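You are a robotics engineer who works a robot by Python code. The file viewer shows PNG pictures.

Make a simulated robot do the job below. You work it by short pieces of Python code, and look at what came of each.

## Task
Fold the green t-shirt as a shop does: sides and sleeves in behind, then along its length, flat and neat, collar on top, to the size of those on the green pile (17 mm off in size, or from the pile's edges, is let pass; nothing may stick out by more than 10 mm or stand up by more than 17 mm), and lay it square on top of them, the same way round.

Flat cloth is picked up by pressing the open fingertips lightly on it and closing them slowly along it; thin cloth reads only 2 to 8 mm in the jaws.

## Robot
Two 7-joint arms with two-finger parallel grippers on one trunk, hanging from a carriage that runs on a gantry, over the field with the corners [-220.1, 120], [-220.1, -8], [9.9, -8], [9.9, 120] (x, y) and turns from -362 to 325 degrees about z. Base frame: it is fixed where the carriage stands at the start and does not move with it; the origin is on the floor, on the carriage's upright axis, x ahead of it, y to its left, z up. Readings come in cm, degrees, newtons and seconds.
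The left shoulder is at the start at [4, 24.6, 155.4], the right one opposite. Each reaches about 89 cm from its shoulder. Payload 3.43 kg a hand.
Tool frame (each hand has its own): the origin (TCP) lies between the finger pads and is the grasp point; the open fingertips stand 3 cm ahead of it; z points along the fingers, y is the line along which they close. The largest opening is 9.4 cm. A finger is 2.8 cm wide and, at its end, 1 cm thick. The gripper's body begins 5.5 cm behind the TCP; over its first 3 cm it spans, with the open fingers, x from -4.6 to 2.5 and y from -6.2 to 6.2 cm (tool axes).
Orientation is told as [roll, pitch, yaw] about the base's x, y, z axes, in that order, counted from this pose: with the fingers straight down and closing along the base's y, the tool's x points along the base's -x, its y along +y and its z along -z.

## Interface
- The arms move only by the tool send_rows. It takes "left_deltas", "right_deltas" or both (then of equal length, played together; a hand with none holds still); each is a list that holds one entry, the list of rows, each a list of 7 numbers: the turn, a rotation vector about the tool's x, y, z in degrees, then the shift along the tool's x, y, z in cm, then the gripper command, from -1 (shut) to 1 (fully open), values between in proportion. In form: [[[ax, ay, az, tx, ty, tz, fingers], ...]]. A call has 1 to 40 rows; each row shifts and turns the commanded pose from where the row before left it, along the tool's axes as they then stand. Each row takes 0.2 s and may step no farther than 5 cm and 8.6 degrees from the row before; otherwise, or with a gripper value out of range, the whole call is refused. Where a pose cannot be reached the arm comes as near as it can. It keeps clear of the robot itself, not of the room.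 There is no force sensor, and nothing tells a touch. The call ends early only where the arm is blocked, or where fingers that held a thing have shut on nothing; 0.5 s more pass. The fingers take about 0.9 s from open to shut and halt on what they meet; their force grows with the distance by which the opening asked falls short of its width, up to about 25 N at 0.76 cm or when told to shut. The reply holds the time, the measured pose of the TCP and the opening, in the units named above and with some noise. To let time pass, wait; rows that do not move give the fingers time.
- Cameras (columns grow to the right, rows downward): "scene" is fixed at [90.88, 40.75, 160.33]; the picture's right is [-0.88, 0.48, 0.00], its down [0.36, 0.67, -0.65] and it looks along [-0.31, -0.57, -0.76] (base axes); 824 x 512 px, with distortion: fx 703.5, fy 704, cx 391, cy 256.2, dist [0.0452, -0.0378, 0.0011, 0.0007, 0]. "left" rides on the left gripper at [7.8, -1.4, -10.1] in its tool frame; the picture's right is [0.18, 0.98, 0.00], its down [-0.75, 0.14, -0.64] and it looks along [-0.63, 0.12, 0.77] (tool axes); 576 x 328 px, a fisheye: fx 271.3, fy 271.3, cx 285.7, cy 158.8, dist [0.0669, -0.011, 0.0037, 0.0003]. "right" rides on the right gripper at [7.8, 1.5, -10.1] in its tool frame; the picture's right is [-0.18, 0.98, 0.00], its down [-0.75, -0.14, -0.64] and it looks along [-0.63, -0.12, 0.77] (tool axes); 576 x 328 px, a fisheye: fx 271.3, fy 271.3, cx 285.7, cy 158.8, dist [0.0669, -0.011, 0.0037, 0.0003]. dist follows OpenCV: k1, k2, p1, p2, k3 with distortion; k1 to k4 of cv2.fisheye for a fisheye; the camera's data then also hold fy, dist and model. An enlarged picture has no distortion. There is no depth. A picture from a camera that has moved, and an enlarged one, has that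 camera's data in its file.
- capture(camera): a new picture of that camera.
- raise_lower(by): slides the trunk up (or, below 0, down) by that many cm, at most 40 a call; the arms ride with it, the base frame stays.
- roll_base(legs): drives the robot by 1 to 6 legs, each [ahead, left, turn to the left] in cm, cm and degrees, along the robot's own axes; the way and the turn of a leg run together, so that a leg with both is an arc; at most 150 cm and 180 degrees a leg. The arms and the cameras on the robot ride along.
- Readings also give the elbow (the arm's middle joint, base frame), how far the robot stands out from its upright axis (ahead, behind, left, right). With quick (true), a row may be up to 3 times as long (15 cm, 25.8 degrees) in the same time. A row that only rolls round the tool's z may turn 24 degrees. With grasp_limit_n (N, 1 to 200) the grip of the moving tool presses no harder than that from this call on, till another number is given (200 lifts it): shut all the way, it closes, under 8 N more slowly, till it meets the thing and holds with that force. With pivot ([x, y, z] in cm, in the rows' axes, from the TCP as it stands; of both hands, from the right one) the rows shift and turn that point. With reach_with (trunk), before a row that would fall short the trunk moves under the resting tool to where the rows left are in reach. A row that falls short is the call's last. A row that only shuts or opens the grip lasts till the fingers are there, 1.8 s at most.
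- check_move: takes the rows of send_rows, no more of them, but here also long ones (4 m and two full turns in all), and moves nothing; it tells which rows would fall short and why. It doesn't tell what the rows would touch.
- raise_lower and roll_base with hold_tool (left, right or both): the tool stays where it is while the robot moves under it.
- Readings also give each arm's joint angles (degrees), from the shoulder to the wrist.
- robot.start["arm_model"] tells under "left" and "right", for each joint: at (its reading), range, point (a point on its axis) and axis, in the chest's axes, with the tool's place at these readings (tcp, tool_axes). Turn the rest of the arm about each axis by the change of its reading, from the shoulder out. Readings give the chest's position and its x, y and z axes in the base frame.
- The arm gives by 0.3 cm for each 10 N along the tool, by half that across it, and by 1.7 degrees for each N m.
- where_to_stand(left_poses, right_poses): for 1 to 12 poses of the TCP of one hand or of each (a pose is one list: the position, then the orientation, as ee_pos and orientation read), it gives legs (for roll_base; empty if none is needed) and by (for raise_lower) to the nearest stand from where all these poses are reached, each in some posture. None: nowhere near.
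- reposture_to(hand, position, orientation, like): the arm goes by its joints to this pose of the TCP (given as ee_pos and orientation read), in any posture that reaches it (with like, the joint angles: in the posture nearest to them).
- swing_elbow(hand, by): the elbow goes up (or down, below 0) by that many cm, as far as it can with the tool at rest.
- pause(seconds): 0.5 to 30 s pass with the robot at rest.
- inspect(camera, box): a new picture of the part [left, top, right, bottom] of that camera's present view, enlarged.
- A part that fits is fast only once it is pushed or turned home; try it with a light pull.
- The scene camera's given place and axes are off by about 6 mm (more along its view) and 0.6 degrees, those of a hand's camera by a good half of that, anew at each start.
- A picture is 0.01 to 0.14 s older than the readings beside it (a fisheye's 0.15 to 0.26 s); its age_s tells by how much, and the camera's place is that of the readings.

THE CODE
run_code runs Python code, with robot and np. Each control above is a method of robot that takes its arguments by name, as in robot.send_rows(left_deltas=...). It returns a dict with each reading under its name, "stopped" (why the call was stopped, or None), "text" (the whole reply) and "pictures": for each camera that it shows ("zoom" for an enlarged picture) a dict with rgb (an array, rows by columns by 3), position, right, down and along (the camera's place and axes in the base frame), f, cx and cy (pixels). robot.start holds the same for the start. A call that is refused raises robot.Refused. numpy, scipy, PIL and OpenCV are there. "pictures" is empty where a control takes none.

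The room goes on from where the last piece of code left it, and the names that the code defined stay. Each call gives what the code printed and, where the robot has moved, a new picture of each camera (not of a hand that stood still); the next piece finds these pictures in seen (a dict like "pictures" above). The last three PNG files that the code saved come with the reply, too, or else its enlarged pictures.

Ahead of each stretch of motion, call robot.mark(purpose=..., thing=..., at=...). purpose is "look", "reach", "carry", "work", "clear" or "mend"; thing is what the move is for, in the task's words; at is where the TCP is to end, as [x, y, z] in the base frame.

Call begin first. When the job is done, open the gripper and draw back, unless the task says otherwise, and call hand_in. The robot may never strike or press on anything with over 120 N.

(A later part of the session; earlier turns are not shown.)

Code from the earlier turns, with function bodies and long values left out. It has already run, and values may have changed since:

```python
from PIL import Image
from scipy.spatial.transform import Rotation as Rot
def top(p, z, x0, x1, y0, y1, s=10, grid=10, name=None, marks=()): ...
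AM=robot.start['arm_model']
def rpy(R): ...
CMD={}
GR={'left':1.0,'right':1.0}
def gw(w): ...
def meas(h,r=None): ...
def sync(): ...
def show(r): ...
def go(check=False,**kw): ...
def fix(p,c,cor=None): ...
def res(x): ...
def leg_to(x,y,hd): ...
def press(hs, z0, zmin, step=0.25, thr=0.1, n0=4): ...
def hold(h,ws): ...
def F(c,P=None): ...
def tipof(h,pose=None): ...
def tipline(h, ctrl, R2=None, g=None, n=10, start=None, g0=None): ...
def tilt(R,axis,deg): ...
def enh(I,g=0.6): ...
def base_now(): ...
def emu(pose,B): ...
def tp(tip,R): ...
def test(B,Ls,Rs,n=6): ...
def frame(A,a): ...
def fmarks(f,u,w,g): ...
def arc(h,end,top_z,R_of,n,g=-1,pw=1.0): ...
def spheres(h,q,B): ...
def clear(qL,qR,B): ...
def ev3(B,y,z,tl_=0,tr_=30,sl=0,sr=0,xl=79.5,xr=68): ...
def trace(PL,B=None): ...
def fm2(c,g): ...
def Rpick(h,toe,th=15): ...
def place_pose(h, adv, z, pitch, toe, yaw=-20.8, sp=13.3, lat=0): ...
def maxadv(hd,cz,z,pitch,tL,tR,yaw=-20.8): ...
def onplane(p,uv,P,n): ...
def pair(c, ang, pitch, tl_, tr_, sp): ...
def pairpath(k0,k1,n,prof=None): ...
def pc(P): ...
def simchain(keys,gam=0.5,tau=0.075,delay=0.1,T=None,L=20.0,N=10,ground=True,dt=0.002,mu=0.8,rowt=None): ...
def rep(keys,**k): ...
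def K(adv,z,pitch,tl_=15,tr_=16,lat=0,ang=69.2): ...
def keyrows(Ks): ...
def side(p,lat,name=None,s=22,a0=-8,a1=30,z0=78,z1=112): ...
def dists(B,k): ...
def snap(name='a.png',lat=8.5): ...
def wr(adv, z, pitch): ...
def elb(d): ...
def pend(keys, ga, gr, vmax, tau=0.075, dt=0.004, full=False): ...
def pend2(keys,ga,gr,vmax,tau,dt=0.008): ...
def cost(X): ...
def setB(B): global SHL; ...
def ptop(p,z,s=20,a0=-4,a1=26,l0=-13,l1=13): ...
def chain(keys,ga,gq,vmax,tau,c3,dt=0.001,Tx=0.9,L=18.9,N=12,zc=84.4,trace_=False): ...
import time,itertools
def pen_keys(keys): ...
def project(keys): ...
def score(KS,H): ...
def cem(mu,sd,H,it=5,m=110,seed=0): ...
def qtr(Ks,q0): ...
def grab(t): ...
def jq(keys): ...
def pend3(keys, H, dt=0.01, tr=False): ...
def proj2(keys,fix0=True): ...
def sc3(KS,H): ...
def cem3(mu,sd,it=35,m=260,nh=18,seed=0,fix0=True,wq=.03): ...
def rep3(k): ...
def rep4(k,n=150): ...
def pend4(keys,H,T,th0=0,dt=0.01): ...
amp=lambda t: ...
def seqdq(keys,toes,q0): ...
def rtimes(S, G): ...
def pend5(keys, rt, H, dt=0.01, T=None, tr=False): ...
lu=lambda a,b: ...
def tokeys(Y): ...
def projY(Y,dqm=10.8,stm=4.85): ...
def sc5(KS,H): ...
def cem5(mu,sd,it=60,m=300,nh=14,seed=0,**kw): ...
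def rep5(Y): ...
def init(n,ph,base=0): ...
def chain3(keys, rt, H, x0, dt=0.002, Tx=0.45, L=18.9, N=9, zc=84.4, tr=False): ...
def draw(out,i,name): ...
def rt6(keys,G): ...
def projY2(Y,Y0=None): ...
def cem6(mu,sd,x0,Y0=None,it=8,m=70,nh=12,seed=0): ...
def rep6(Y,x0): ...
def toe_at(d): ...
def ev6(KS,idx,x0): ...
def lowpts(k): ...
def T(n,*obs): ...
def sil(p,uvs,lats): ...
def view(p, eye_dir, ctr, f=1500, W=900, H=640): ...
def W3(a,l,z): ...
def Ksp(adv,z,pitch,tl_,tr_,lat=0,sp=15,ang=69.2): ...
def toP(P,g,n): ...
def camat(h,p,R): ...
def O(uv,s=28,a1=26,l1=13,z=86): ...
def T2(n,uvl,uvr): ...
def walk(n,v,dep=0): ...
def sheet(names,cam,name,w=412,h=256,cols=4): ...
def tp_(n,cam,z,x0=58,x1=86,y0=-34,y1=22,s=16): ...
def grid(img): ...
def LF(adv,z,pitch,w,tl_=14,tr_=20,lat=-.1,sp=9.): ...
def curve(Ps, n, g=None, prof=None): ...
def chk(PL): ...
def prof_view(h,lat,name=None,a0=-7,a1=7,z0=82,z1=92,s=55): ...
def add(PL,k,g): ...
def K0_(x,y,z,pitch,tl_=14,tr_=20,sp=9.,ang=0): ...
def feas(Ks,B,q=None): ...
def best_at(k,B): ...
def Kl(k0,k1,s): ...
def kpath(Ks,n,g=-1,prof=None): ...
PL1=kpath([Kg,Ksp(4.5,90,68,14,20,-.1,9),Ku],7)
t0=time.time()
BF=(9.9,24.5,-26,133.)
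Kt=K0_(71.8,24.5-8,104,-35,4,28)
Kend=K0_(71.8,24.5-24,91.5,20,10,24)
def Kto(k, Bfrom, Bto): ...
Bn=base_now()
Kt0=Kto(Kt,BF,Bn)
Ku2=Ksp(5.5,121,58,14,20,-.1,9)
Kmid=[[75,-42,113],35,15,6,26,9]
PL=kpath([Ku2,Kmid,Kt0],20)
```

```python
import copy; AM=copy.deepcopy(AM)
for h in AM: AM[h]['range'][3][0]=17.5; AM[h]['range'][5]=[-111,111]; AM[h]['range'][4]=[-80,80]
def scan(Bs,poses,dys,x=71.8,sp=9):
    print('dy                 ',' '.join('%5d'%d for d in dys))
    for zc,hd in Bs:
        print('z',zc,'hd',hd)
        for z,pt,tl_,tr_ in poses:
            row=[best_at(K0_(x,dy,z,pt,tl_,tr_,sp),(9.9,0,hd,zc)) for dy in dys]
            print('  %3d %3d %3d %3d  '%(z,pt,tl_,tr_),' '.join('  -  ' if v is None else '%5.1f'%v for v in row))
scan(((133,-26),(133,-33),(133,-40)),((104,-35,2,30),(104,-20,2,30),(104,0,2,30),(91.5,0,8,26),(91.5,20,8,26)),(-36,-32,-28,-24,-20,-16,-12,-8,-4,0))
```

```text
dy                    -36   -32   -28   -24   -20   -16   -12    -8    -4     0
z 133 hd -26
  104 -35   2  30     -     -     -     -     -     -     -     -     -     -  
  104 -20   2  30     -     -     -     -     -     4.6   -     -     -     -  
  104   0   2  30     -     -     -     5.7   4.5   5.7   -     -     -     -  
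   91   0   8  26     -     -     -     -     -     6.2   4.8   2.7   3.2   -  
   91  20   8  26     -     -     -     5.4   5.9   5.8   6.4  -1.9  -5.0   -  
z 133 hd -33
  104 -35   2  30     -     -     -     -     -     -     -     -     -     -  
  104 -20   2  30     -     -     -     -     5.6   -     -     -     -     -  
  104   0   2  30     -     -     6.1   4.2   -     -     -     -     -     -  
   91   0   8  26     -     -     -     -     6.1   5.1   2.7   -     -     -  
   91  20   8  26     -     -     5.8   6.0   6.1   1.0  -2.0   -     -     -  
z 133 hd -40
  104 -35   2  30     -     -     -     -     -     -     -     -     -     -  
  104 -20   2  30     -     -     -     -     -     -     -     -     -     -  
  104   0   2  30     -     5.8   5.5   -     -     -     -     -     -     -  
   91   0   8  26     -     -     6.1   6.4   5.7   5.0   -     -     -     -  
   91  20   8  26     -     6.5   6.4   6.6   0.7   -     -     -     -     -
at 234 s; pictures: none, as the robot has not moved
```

```python
BF=(9.9,34,-26,133.); Kt=K0_(71.8,34-16.5,104,-8,2,30); Kt0=Kto(Kt,BF,Bn); print(Kt0)
PL=kpath([Ku2,[[73,-45,112],35,22,6,26,9],Kt0],17); q=trace(PL)
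if chk(PL):
    robot.mark(purpose='mend',thing='green t-shirt',at=[float(v) for v in pair(*Kt)['right'][0].round(1)])
    r=go(**PL)
    if not r['stopped']:
        r=robot.roll_base(legs=[leg_to(*BF[:3])]); show(r); sync(); print(base_now(),tipof('left'),tipof('right'))
```

```text
[[np.float64(70.6103915306779), np.float64(-28.246078661578835), 104.05000000000001], -3.8000000000000007, -8, 2, 30, 9.0]
[(5.2, 0), (6.5, 0), (6.0, 0), (5.2, 0), (5.6, 0), (5.4, 0), (5.1, 0), (5.9, 0), (5.3, 0), (5.6, 0), (5.7, 0), (5.8, 0), (5.0, 0), (5.1, 0), (5.3, 0), (5.3, 0), (5.0, 0)]
{'left': array([  70.,   -8.,    9.,   25.,  -56., -110.,  -93.]), 'right': array([ 88.,   8., -93.,  81., -60., -18., 134.])}
every row is in reach {'left': (np.float64(1.9), np.float64(6.6)), 'right': (np.float64(2.8), np.float64(6.6))}
t 237.6 stopped None chest [9.94, -7.68, 133.11] base [9.56, -7.82, -29.8]
  left [75.28, -28.87, 107.15] [-8.2, -2.2, 176.7] w 0.66 q [68.1, -8.2, 8.6, 29.8, -51.3, -111.8, -98.5]
  right [64.57, -28.26, 106.66] [9.0, -29.6, -8.2] w 0.48 q [86.6, 8.3, -90.8, 80.7, -61.1, -19.0, 133.0]
  err left [0.1  0.1  0.13]
  err right [-0.03 -0.05  0.04]
t 240.7 stopped None chest [8.56, 33.72, 133.11] base [8.65, 33.76, -26.5]
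  left [75.01, 16.6, 107.16] [-8.1, -2.2, -179.7] w 0.66 q [67.9, -8.4, 8.9, 30.2, -51.6, -112.2, -98.3]
  right [64.36, 16.54, 106.57] [9.0, -29.6, -4.6] w 0.48 q [86.5, 8.4, -90.9, 80.7, -61.0, -19.0, 132.9]
(8.56, 33.72, -26.5, 133.11) [ 74.89377378  17.02210093 104.19211822] [ 65.85650512  16.89041402 103.99362999]
at 241 s; pictures: scene, right, left
```

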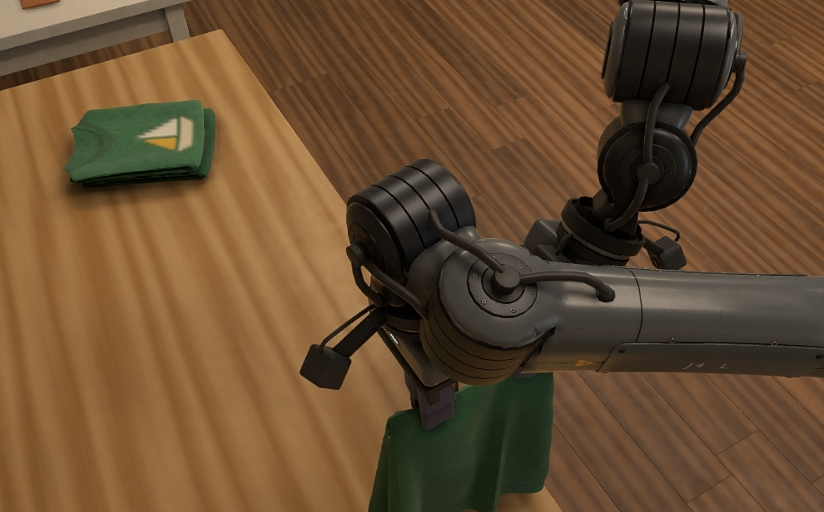

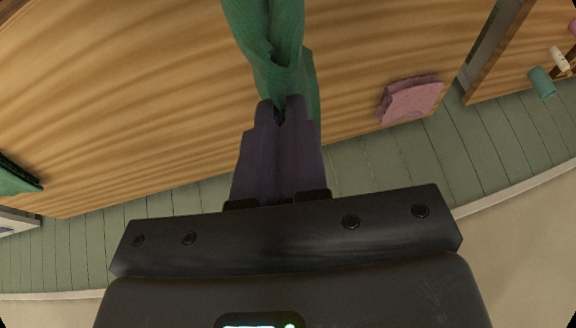

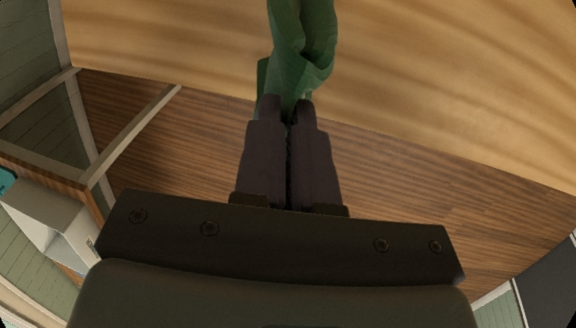

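```python
def Know_(pitch,tl_,tr_):
    a,b=tipof('left'),tipof('right'); return [list((a+b)/2),float(np.degrees(np.arctan2(*(a-b)[1::-1]))),pitch,tl_,tr_,9.]
k0=Know_(-8,2,30); print(k0)
k1=K0_(70.9,10.6,92,17,6,26)
PL=kpath([k0,K0_(70.8,16.5,98.5,-2,2,30),k1],9); q=trace(PL)
if chk(PL):
    robot.mark(purpose='mend',thing='green t-shirt',at=[float(v) for v in PL['right'][-1][0].round(1)])
    r=go(**PL)
```

```text
[[np.float64(70.37513945209258), np.float64(16.956257472997443), np.float64(104.09287410259361)], 0.8348285547159401, -8, 2, 30, 9.0]
[(5.6, 0), (5.0, 0), (5.3, 0), (6.1, 0), (4.9, 0), (5.5, 0), (5.3, 0), (5.7, 0), (5.6, 0)]
{'left': array([  63.,   -5.,    9.,   19.,  -34.,  -77., -121.]), 'right': array([  82.,   -5., -107.,   62.,  -61.,  -29.,  124.])}
every row is in reach {'left': (np.float64(2.2), np.float64(4.8)), 'right': (np.float64(2.2), np.float64(4.8))}
t 245.1 stopped None chest [8.56, 33.72, 133.02] base [8.64, 33.8, -26.5]
  left [75.71, 11.43, 94.86] [17.2, -5.6, 178.4] w 0.66 q [64.5, -5.1, 7.9, 15.7, -34.5, -74.7, -119.8]
  right [65.11, 11.37, 94.62] [-18.8, -25.0, 8.2] w 0.45 q [81.6, -3.9, -106.3, 62.3, -61.5, -29.4, 124.3]
  err left [-0.   -0.04  0.01]
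  err right [ 0.03 -0.02  0.04]
at 245 s; pictures: scene, right, left
```

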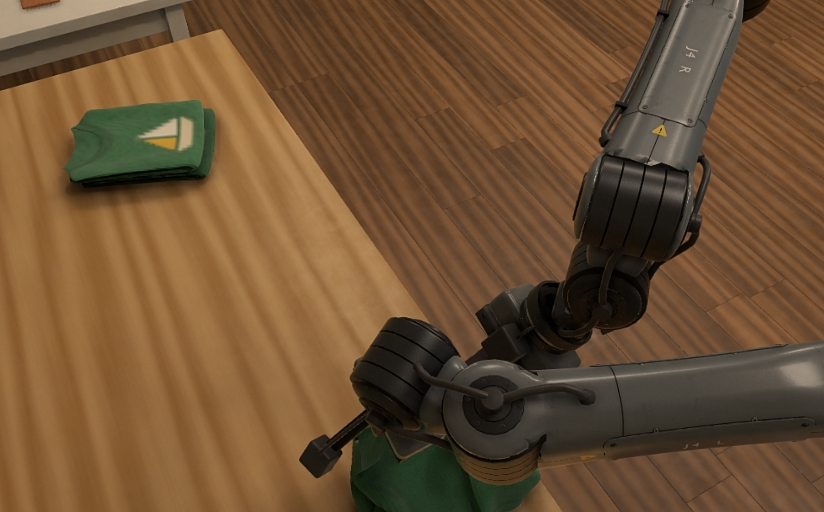

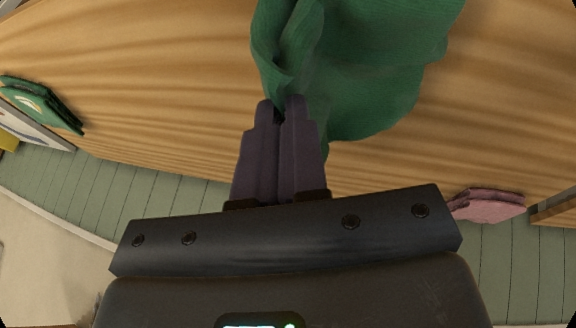

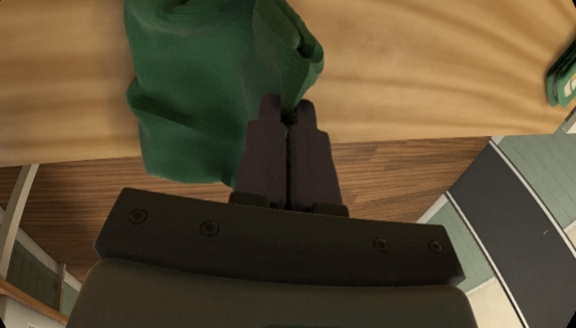

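```python
robot.mark(purpose='mend',thing='green t-shirt',at=[66.4,0.2,85.2])
r=robot.roll_base(legs=[leg_to(9.9,22.3,-26.5)]); show(r)
r=robot.raise_lower(by=-9.3); show(r); sync(); print(base_now(),tipof('left'),tipof('right'))
```

```text
t 247.1 stopped None chest [9.87, 22.09, 133.01] base [10.12, 22.14, -26.3]
  left [76.99, -0.18, 94.84] [17.1, -5.6, 178.4] w 0.66 q [64.4, -5.1, 7.8, 15.8, -34.7, -74.8, -119.7]
  right [66.41, -0.27, 94.61] [-18.7, -25.0, 8.2] w 0.45 q [81.6, -3.8, -106.3, 62.4, -61.5, -29.3, 124.3]
t 249.0 stopped None chest [9.88, 22.04, 123.68] base [10.13, 22.11, -26.3]
  left [77.06, -0.25, 85.64] [17.2, -5.6, 178.4] w 0.66 q [64.6, -5.0, 7.9, 15.7, -34.7, -74.8, -119.6]
  right [66.45, -0.32, 85.37] [-18.7, -25.0, 8.2] w 0.3 q [81.8, -3.9, -106.4, 62.4, -61.6, -29.2, 124.4]
(9.88, 22.04, -26.3, 123.68) [76.75568258 -1.12896981 82.7878424 ] [67.77583317 -1.10071869 82.79460785]
at 249 s; pictures: scene, right, left
```

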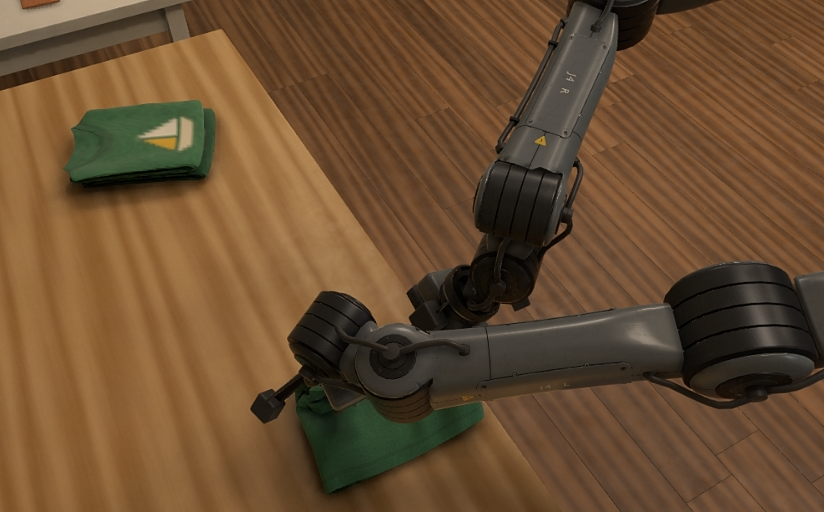

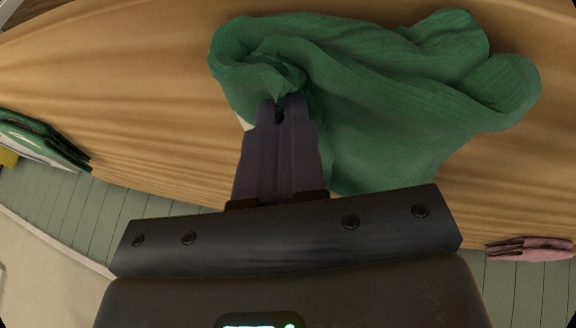

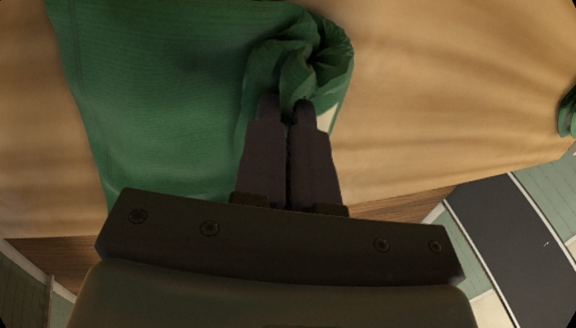

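```python
def tv(p,z,x0=58,x1=88,y0=-34,y1=24,s=16): return enh(top(p,z,x0,x1,y0,y1,s,2),.6)
def vstack(ims,name):
    W_=Image.new('RGB',(max(I.size[0] for I in ims),sum(I.size[1] for I in ims))); y=0
    for I in ims: W_.paste(I,(0,y)); y+=I.size[1]
    W_.save(name)
vstack([tv(F('scene'),81.5),tv(F('left'),81.5),tv(F('right'),81.5)],'a.png')
enh(Image.fromarray(robot.inspect(camera='left',box=[190,0,560,210])['pictures']['zoom']['rgb']),.55).save('b.png')
enh(Image.fromarray(robot.inspect(camera='right',box=[200,0,400,150])['pictures']['zoom']['rgb']),.55).save('c.png')
```

```text
at 249 s; pictures: a.png, b.png, c.png
```

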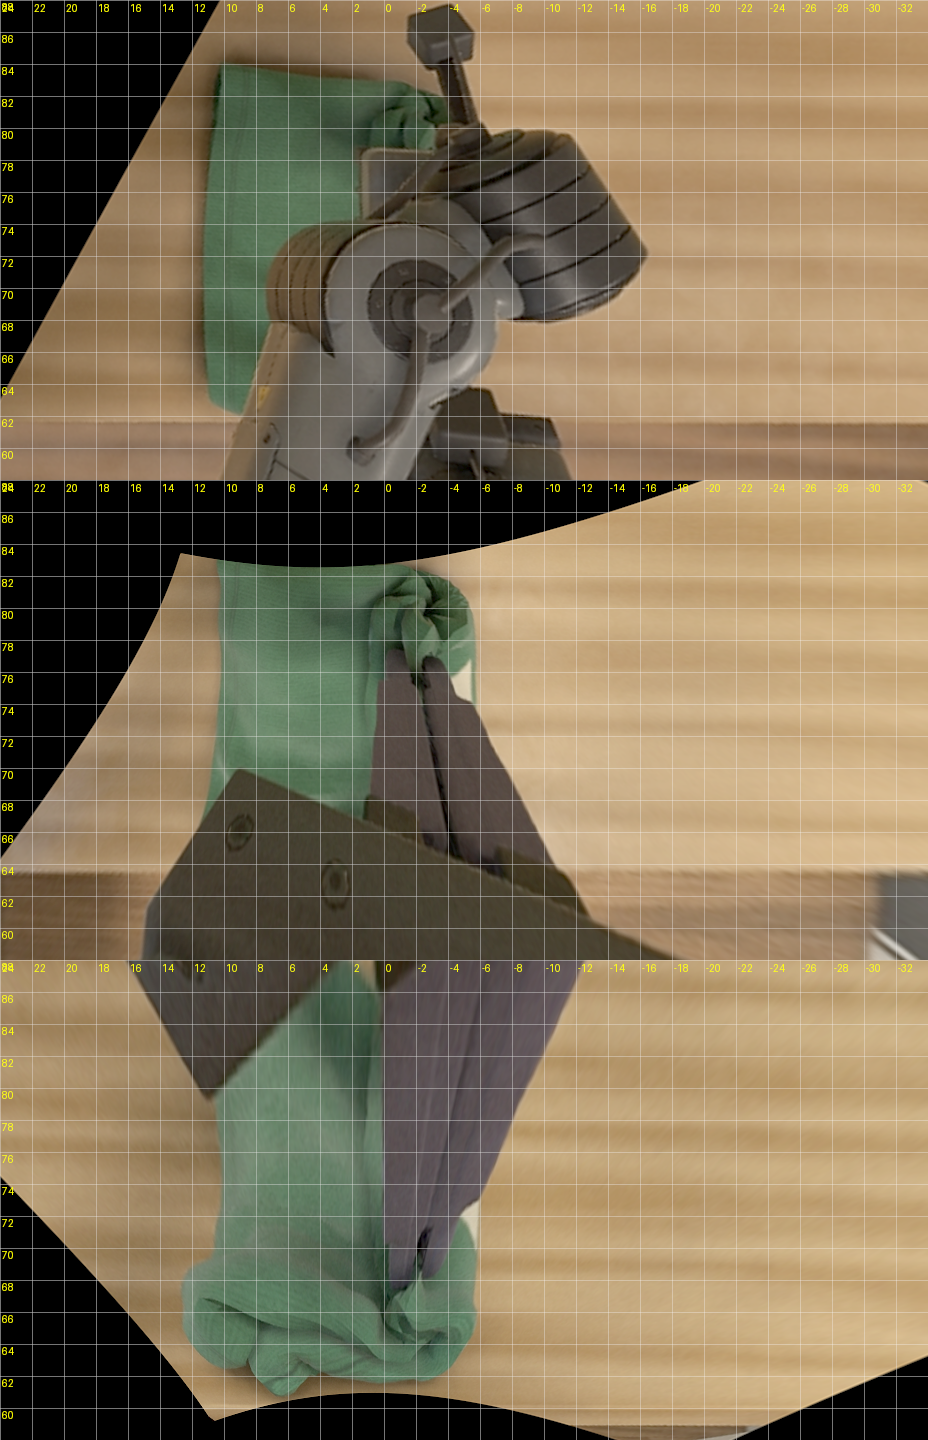

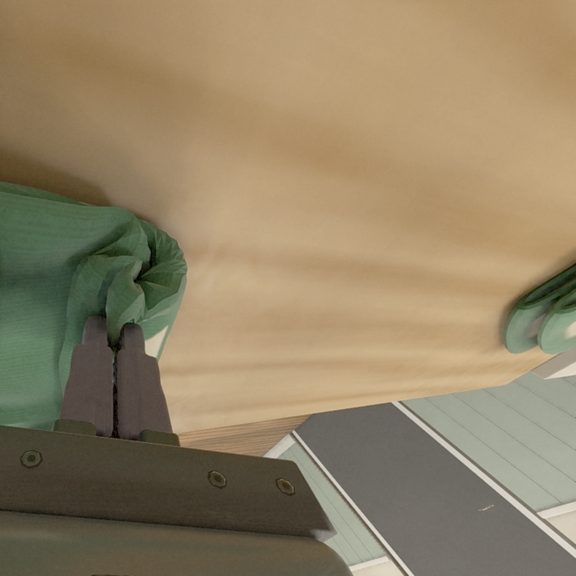

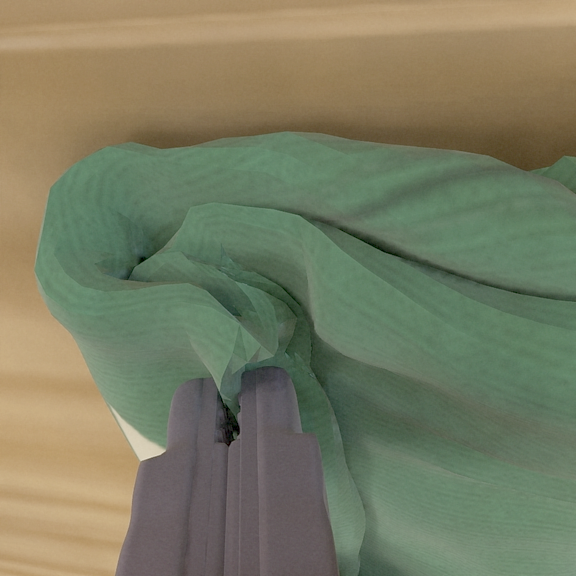

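```python
k0=Know_(17,6,26); Bn=base_now()
Ka_=K0_(72.3,-.8,88,14,6,25,9.5); Kh=K0_(73.2,9.5,87,4,6,22,13)
print(best_at(Kh,Bn),best_at(K0_(73.2,9.5,80.7,4,6,22,13),Bn))
P0_=pair(*k0); PL={h:[(CMD[h][0],CMD[h][1],gw(w)) for w in (1.6,3.2)] for h in P0_}
PL2=kpath([k0,K0_(72.3,-1,90,15,6,25,9),K0_(73,5,91,8,6,23,12),Kh],9,gw(4.2))
for h in PL: PL[h]+=PL2[h]
q=trace(PL)
if chk(PL):
    robot.mark(purpose='mend',thing='hem of the green t-shirt',at=[float(v) for v in PL['right'][-1][0].round(1)])
    r=go(**PL)
```

```text
5.0 6.2
[(5.6, 0), (5.0, 0), (5.5, 0), (5.3, 0), (5.9, 0), (5.7, 0), (5.7, 0), (5.5, 0), (4.9, 0), (5.0, 0), (4.8, 0)]
{'left': array([  62.,   -0.,   12.,   28.,  -47.,  -96., -112.]), 'right': array([ 83., -10., -97.,  62., -68., -21., 131.])}
every row is in reach {'left': (np.float64(2.3), np.float64(2.2)), 'right': (np.float64(2.2), np.float64(2.3))}
t 252.5 stopped None chest [9.88, 22.05, 123.47] base [10.13, 22.11, -26.3]
  left [80.0, 9.73, 89.89] [4.0, -5.9, 179.7] w 4.17 q [66.6, 1.6, 8.5, 20.5, -53.1, -91.6, -105.2]
  right [65.54, 9.75, 89.69] [-4.2, -21.9, 1.6] w 4.2 q [83.1, -9.5, -96.9, 61.8, -68.1, -21.2, 131.4]
  err left [-0.01  0.02 -0.09]
  err right [-0.04  0.06 -0.08]
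at 252 s; pictures: scene, right, left
```

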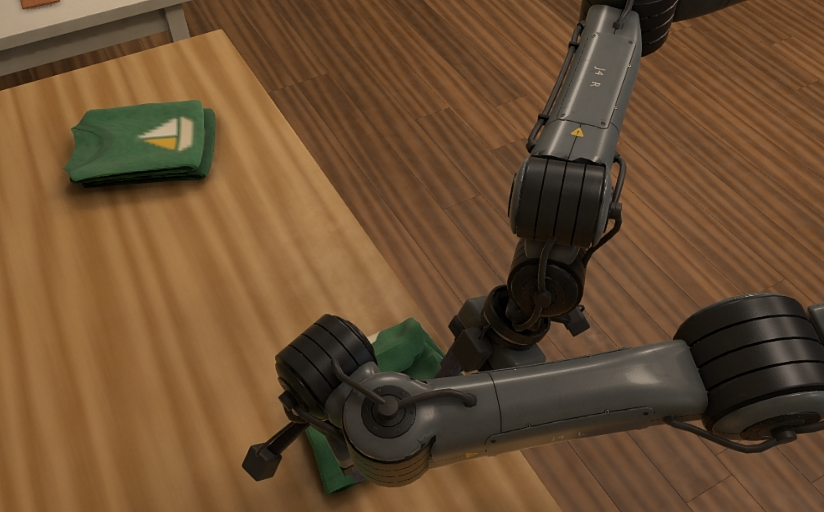

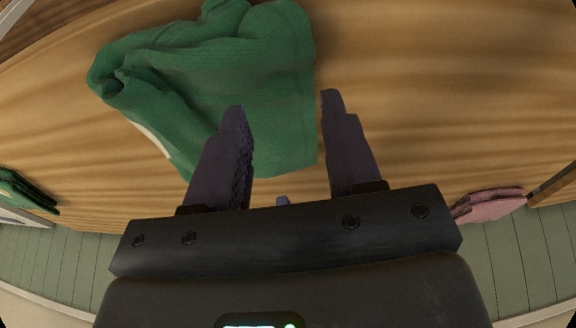

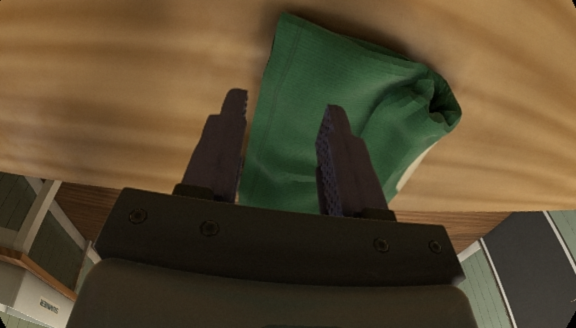

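```python
za=fix(robot.inspect(camera='right',box=[150,0,340,150])['pictures']['zoom'],'right'); zb=fix(robot.inspect(camera='left',box=[235,0,440,170])['pictures']['zoom'],'left')
enh(Image.fromarray(np.hstack([za['rgb'],zb['rgb']])),.55).save('b.png')
vstack([tv(F('left'),81.3,y0=-12,y1=18,s=22),tv(F('right'),81.3,y0=-12,y1=18,s=22)],'a.png')
zc_=fix(robot.inspect(camera='scene',box=[280,400,440,500])['pictures']['zoom'],'scene'); enh(Image.fromarray(zc_['rgb']),.55).save('c.png')
```

```text
at 252 s; pictures: b.png, a.png, c.png
```

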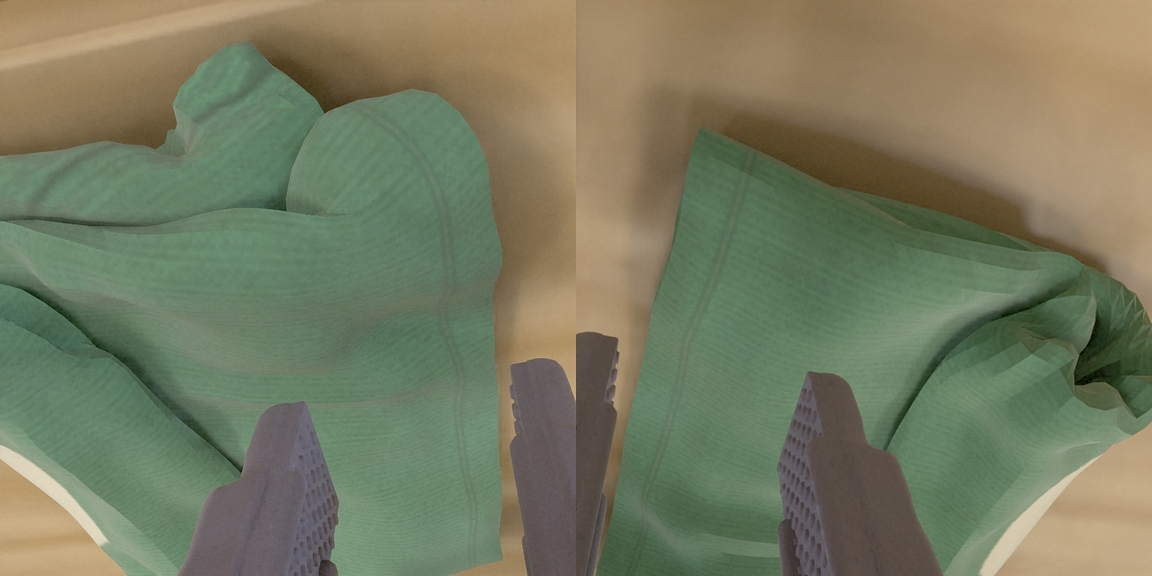

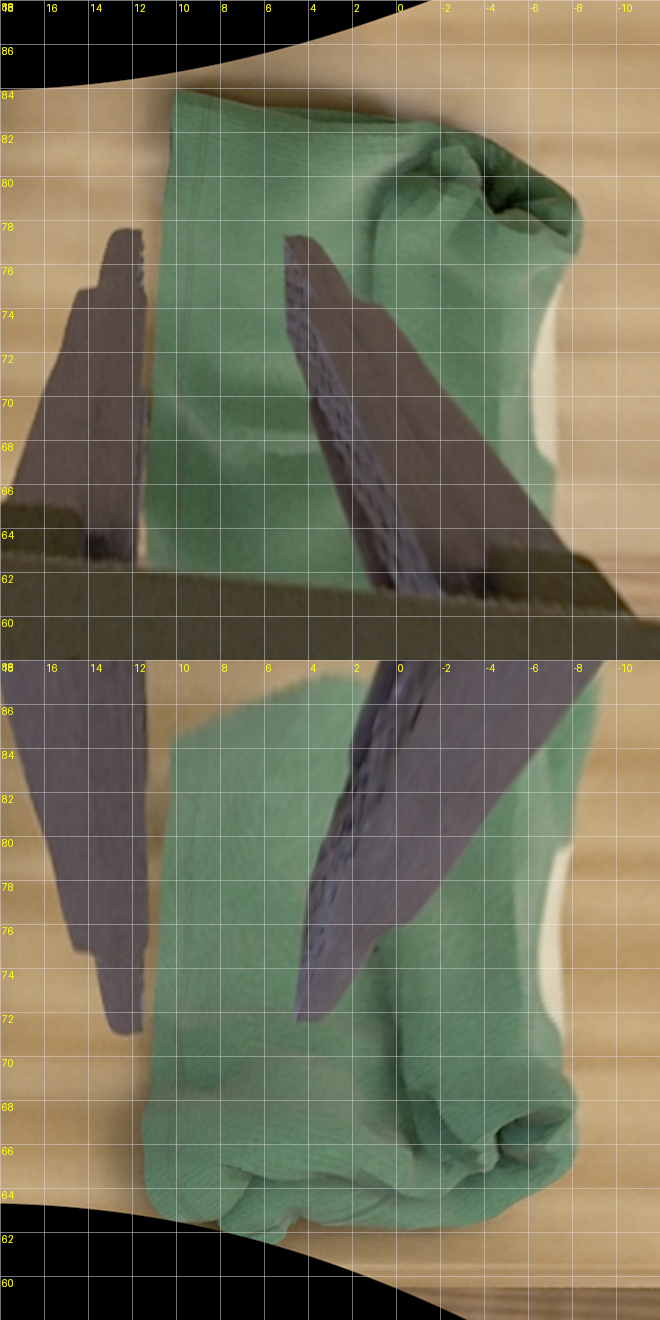

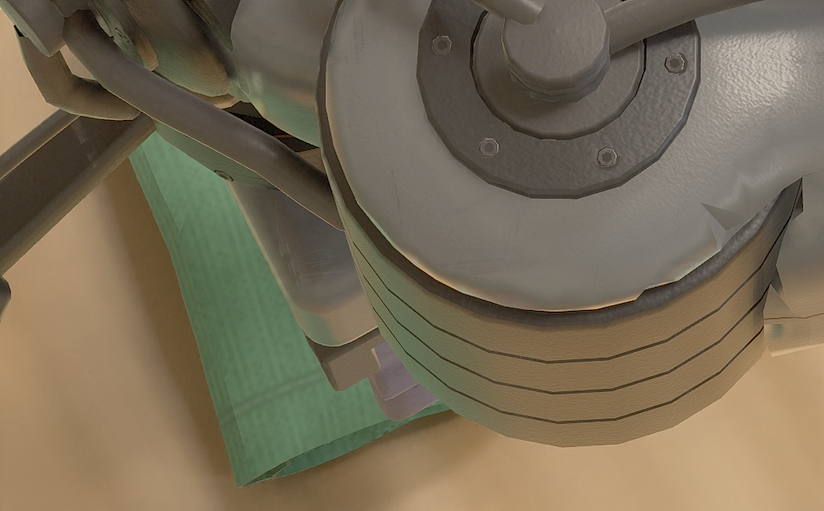

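```python
def pinchpose(h,x,yo,zo,w,pitch,toe,side_=1):
    # (x,yo,zo): pad edge of the finger on the side_*y side; jaws close along y
    R=Rpick(h,toe,-pitch); yv=R[:,1]*np.sign(R[1,1])*side_
    return tp(np.array([x,yo,zo])-yv*w/2,R)
cfg={'left':dict(x=79.0,ye=10.4,z=80.22,toe=6),'right':dict(x=67.6,ye=11.3,z=80.42,toe=16)}
PL={}
for h,c in cfg.items():
    p1,R1=pinchpose(h,c['x'],c['ye']+.9,c['z'],4.2,12,c['toe']); p0,R0=CMD[h]; rv=Rot.from_matrix(R0.T@R1).as_rotvec(); PL[h]=[]
    for s,sz in zip((.3,.65,.9,1,1,1),(.12,.35,.6,.8,.94,1)):
        p=p0+(p1-p0)*s; p[2]=p0[2]+(p1[2]-p0[2])*sz; PL[h].append((p,R0@Rot.from_rotvec(rv*s).as_matrix(),gw(4.2)))
    for w in (3.6,3.0,2.4,1.8,1.2,.6,.3,.3):
        PL[h].append(pinchpose(h,c['x'],c['ye']+.9-(4.2-w)*.5,c['z'],w,12,c['toe'])+((gw(w) if w>1 else -1),))
    print(h,(PL[h][-1][0]+3*PL[h][-1][1][:,2]).round(2),PL[h][-1][1][:,2].round(2))
q=trace(PL)
if chk(PL):
    robot.mark(purpose='mend',thing='hem of the green t-shirt',at=[float(v) for v in PL['right'][-1][0].round(1)])
    r=go(**PL)
    za=robot.inspect(camera='right',box=[190,0,390,160])['pictures']['zoom']; zb=robot.inspect(camera='left',box=[190,0,390,160])['pictures']['zoom']
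    enh(Image.fromarray(np.hstack([za['rgb'],zb['rgb']])),.55).save('b.png')
```

```text
left [79.    9.2  80.24] [ 0.   -0.14 -0.99]
right [67.6  10.11 80.46] [ 0.62 -0.23 -0.76]
[(4.2, 0), (2.5, 0), (1.7, 0.78), (2.8, 2.48), (3.1, 2.6), (3.1, 2.65), (1.8, 2.7), (2.8, 2.7), (1.8, 2.7), (1.7, 2.7), (2.1, 2.7), (2.1, 2.7), (2.1, 2.7), (2.1, 2.7)]
{'left': array([  97.,   10., -146.,   59.,  -30.,   29., -171.]), 'right': array([ 58.,  -5., -85.,  67., -42., -64.,  96.])}
right hand would fall short: row 3, 4, 5, 6, 7 (row 3: the arm would meet the robot's body; short by 0.8 cm and 23.0 degrees; another posture of the arm reaches the last pose; with reach_with the robot looks for a place from which the rows are in reach) {'left': (np.float64(1.6), np.float64(179.9)), 'right': (np.float64(1.6), np.float64(179.9))}
at 252 s; pictures: scene
```

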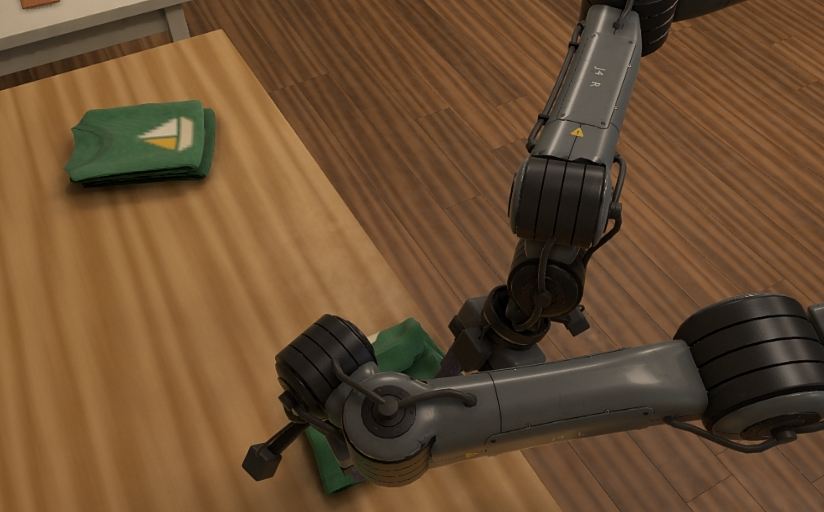

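```python
R0=np.diag([-1.,1,-1])
P=pair(*Kh); print({h:(np.abs(P[h][0]-CMD[h][0]).max().round(3),np.abs(P[h][1]-CMD[h][1]).max().round(4),np.abs(meas(h)[1]-CMD[h][1]).max().round(3)) for h in P})
def approach(h,p1,R1,g,sxy,sz):
    pa,Ra=CMD[h]; rv=Rot.from_matrix(Ra.T@R1).as_rotvec(); o=[]; g0=GR[h]
    for s,t in zip(sxy,sz):
        p=pa+(p1-pa)*s; p[2]=pa[2]+(p1[2]-pa[2])*t; o.append((p,Ra@Rot.from_rotvec(rv*s).as_matrix(),g0+(g-g0)*s))
    return o
PL={}
for h,c in cfg.items():
    PL[h]=approach(h,*pinchpose(h,c['x'],c['ye']+.9,c['z'],4.2,12,c['toe']),gw(4.2),(.3,.65,.9,1,1,1),(.12,.35,.6,.8,.94,1))
    for w in (3.6,3.0,2.4,1.8,1.2,.6,.3,.3):
        PL[h].append(pinchpose(h,c['x'],c['ye']+.9-(4.2-w)*.5,c['z'],w,12,c['toe'])+((gw(w) if w>1 else -1),))
    print(h,(PL[h][-1][0]+3*PL[h][-1][1][:,2]).round(2),PL[h][-1][1][:,2].round(2))
q=trace(PL); chk(PL)
```

```text
{'left': (np.float64(0.0), np.float64(0.0), np.float64(0.002)), 'right': (np.float64(0.0), np.float64(0.0), np.float64(0.002))}
left [79.    9.2  80.25] [-0.1  -0.21 -0.97]
right [67.6  10.1  80.45] [ 0.28 -0.2  -0.94]
[(5.1, 0), (4.9, 0), (3.7, 0), (3.3, 0), (3.2, 0), (3.0, 0), (3.4, 0), (3.6, 0), (3.6, 0), (3.5, 0), (3.5, 0), (3.5, 0), (3.5, 0), (3.5, 0)]
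{'left': array([  60.,    3.,    8.,   22.,  -51.,  -79., -111.]), 'right': array([ 63., -22., -66.,  32., -64., -56.,  93.])}
every row is in reach {'left': (np.float64(1.6), np.float64(2.8)), 'right': (np.float64(1.6), np.float64(3.5))}
at 252 s; pictures: scene
```

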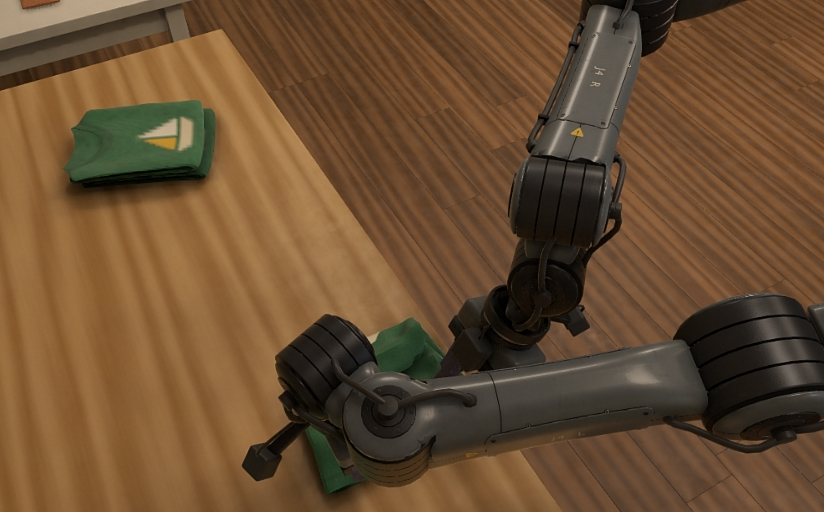

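```python
robot.mark(purpose='mend',thing='hem of the green t-shirt',at=[float(v) for v in PL['right'][-1][0].round(1)])
r=go(**PL)
def both(box=(190,0,390,160),name='b.png'):
    za=robot.inspect(camera='right',box=list(box))['pictures']['zoom']; zb=robot.inspect(camera='left',box=list(box))['pictures']['zoom']
    enh(Image.fromarray(np.hstack([za['rgb'],zb['rgb']])),.55).save(name); return fix(za,'right'),fix(zb,'left')
_=both()
```

```text
t 262.0 stopped None chest [9.94, 22.03, 123.65] base [10.13, 22.11, -26.3]
  left [79.51, 9.76, 83.49] [12.7, -5.6, 178.6] w 0.66 q [59.0, 3.1, 8.9, 23.3, -50.6, -79.9, -111.7]
  right [66.82, 10.84, 83.43] [-12.5, -15.3, 3.7] w 0.33 q [67.9, -24.2, -76.8, 28.3, -66.9, -44.6, 100.8]
  err left [ 0.2  -0.06  0.32]
  err right [0.05 0.14 0.16]
at 262 s; pictures: scene, right, left, b.png
```

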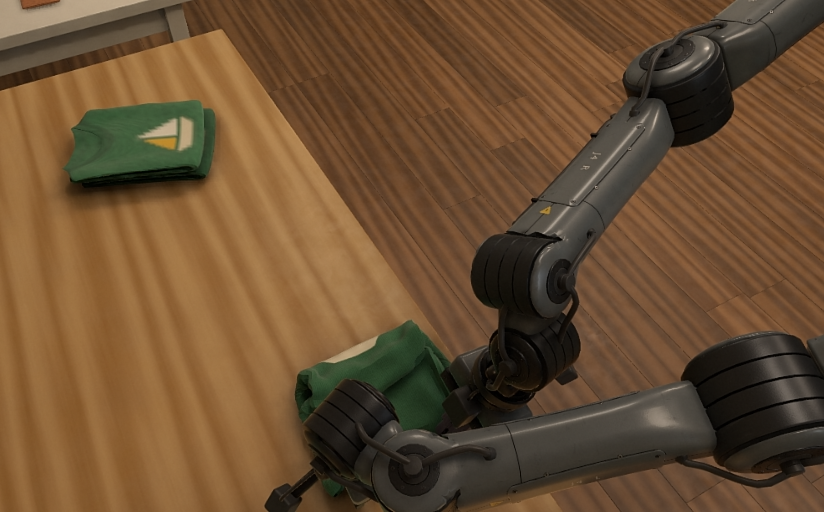

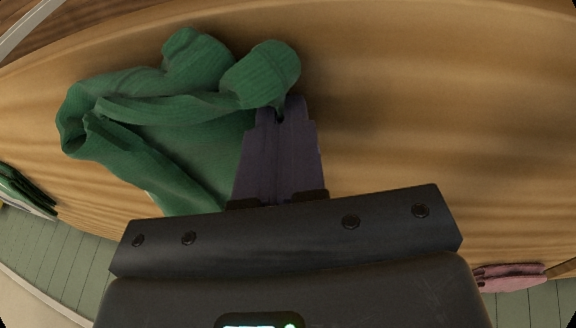

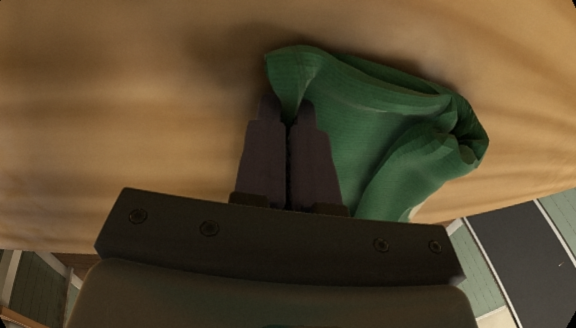

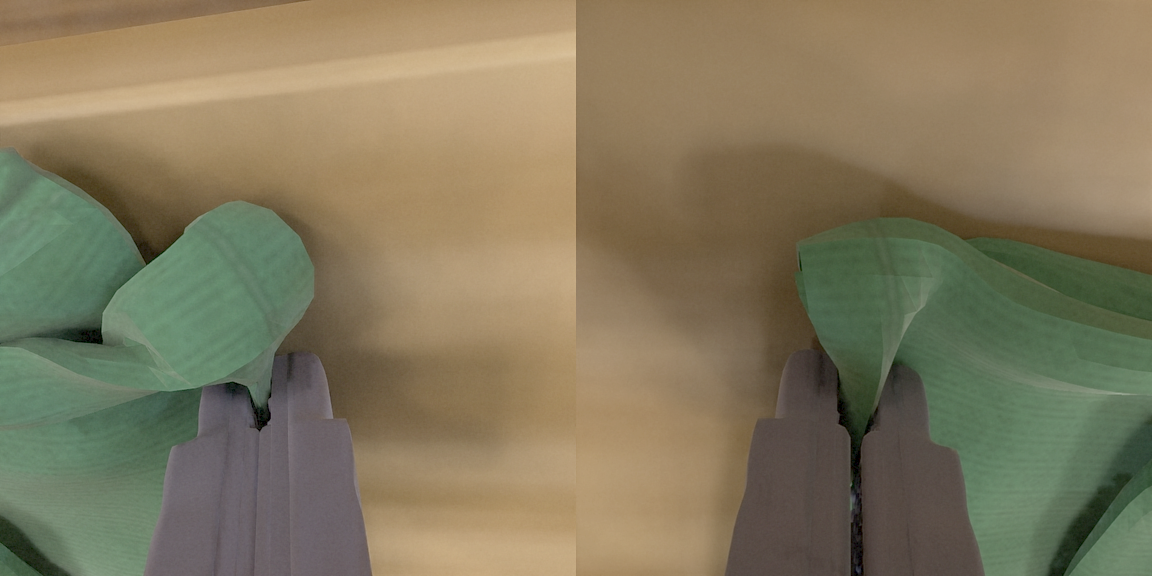

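```python
def KK2(xl,yl,xr,yr,z,pitch,tl_,tr_):
    return {'left':tp(np.array([xl,yl,z]),Rpick('left',tl_,-pitch)),'right':tp(np.array([xr,yr,z]),Rpick('right',tr_,-pitch))}
PL=curve([KK2(78.8,9,67.3,9.9,86,12,6,20),KK2(78.6,4.5,66.9,5.2,90,14,5,24)],7); q=trace(PL)
if chk(PL):
    robot.mark(purpose='mend',thing='hem of the green t-shirt',at=[float(v) for v in PL['right'][-1][0].round(1)])
    r=go(**PL)
```

```text
[(3.2, 0), (3.7, 0), (4.3, 0), (4.0, 0), (4.6, 0), (5.7, 0), (5.3, 0)]
{'left': array([ 65.,  -2.,  17.,  27., -61., -91., -99.]), 'right': array([ 80.,  -8., -87.,  62., -79., -37., 126.])}
every row is in reach {'left': (np.float64(2.2), np.float64(0.6)), 'right': (np.float64(2.2), np.float64(1.7))}
t 264.1 stopped None chest [9.88, 22.04, 123.72] base [10.13, 22.11, -26.3]
  left [78.79, 5.25, 92.83] [14.1, -4.9, 178.6] w 0.63 q [65.4, -1.5, 15.8, 25.8, -61.0, -90.0, -98.9]
  right [65.66, 5.86, 92.63] [-15.4, -23.1, 6.3] w 0.3 q [71.4, -8.5, -72.5, 59.7, -83.3, -51.0, 118.3]
  err left [-0.07  0.03 -0.07]
  err right [-0.02 -0.   -0.03]
at 264 s; pictures: scene, right, left
```

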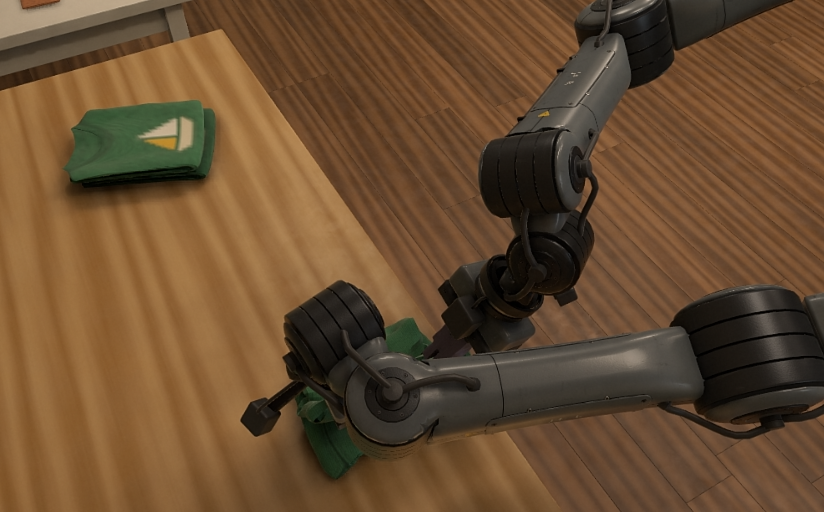

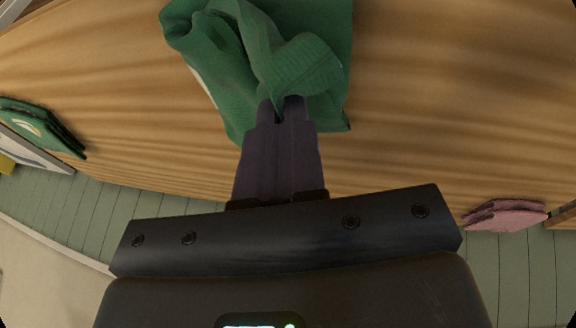

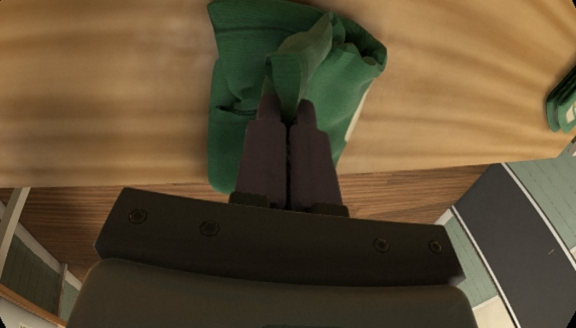

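```python
robot.mark(purpose='mend',thing='hem of the green t-shirt',at=[65.7,-24,92.6])
r=robot.roll_base(legs=[leg_to(9.9,-7.7,-26.3)]); show(r); sync(); print(base_now(),tipof('left'),tipof('right'))
```

```text
t 266.0 stopped None chest [9.9, -7.86, 123.72] base [9.84, -7.64, -26.1]
  left [78.82, -24.71, 92.89] [14.1, -4.9, 178.6] w 0.63 q [65.4, -1.5, 15.8, 25.7, -61.0, -90.1, -98.9]
  right [65.62, -24.07, 92.63] [-15.4, -23.1, 6.4] w 0.3 q [71.4, -8.4, -72.5, 59.9, -83.3, -51.0, 118.4]
(9.9, -7.86, -26.1, 123.72) [ 78.5536876  -25.43455473  89.99101774] [ 66.83648314 -24.73521394  89.96961297]
at 266 s; pictures: scene, right, left
```

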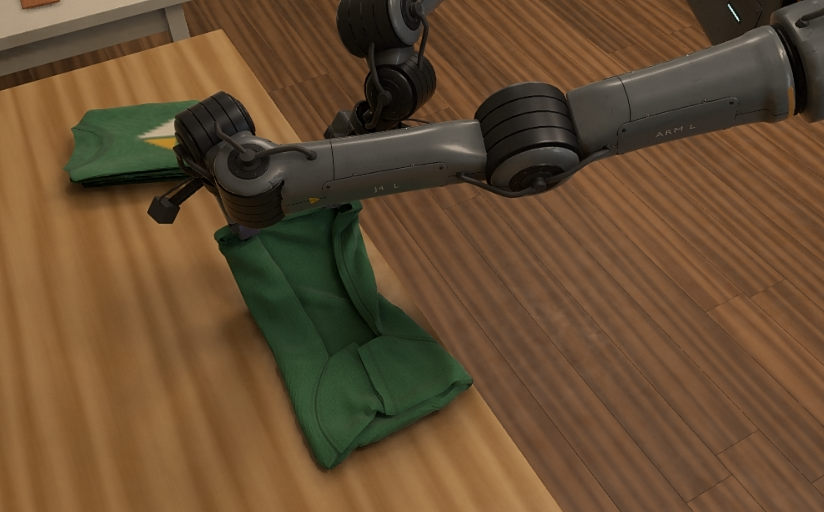

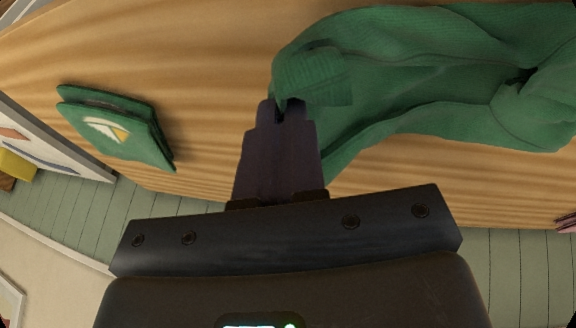

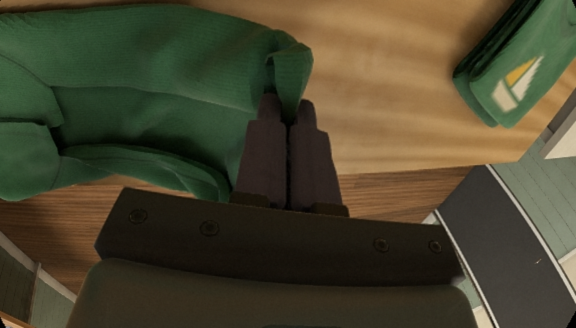

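```python
z_=fix(robot.inspect(camera='scene',box=[170,185,520,480])['pictures']['zoom'],'scene'); enh(Image.fromarray(z_['rgb']),.5).save('a.png')
z2_=fix(robot.inspect(camera='scene',box=[280,310,500,475])['pictures']['zoom'],'scene'); enh(Image.fromarray(z2_['rgb']),.5).save('b.png')
tv(z_,81,x0=56,x1=88,y0=-40,y1=16,s=18).save('c.png')
```

```text
at 267 s; pictures: a.png, b.png, c.png
```

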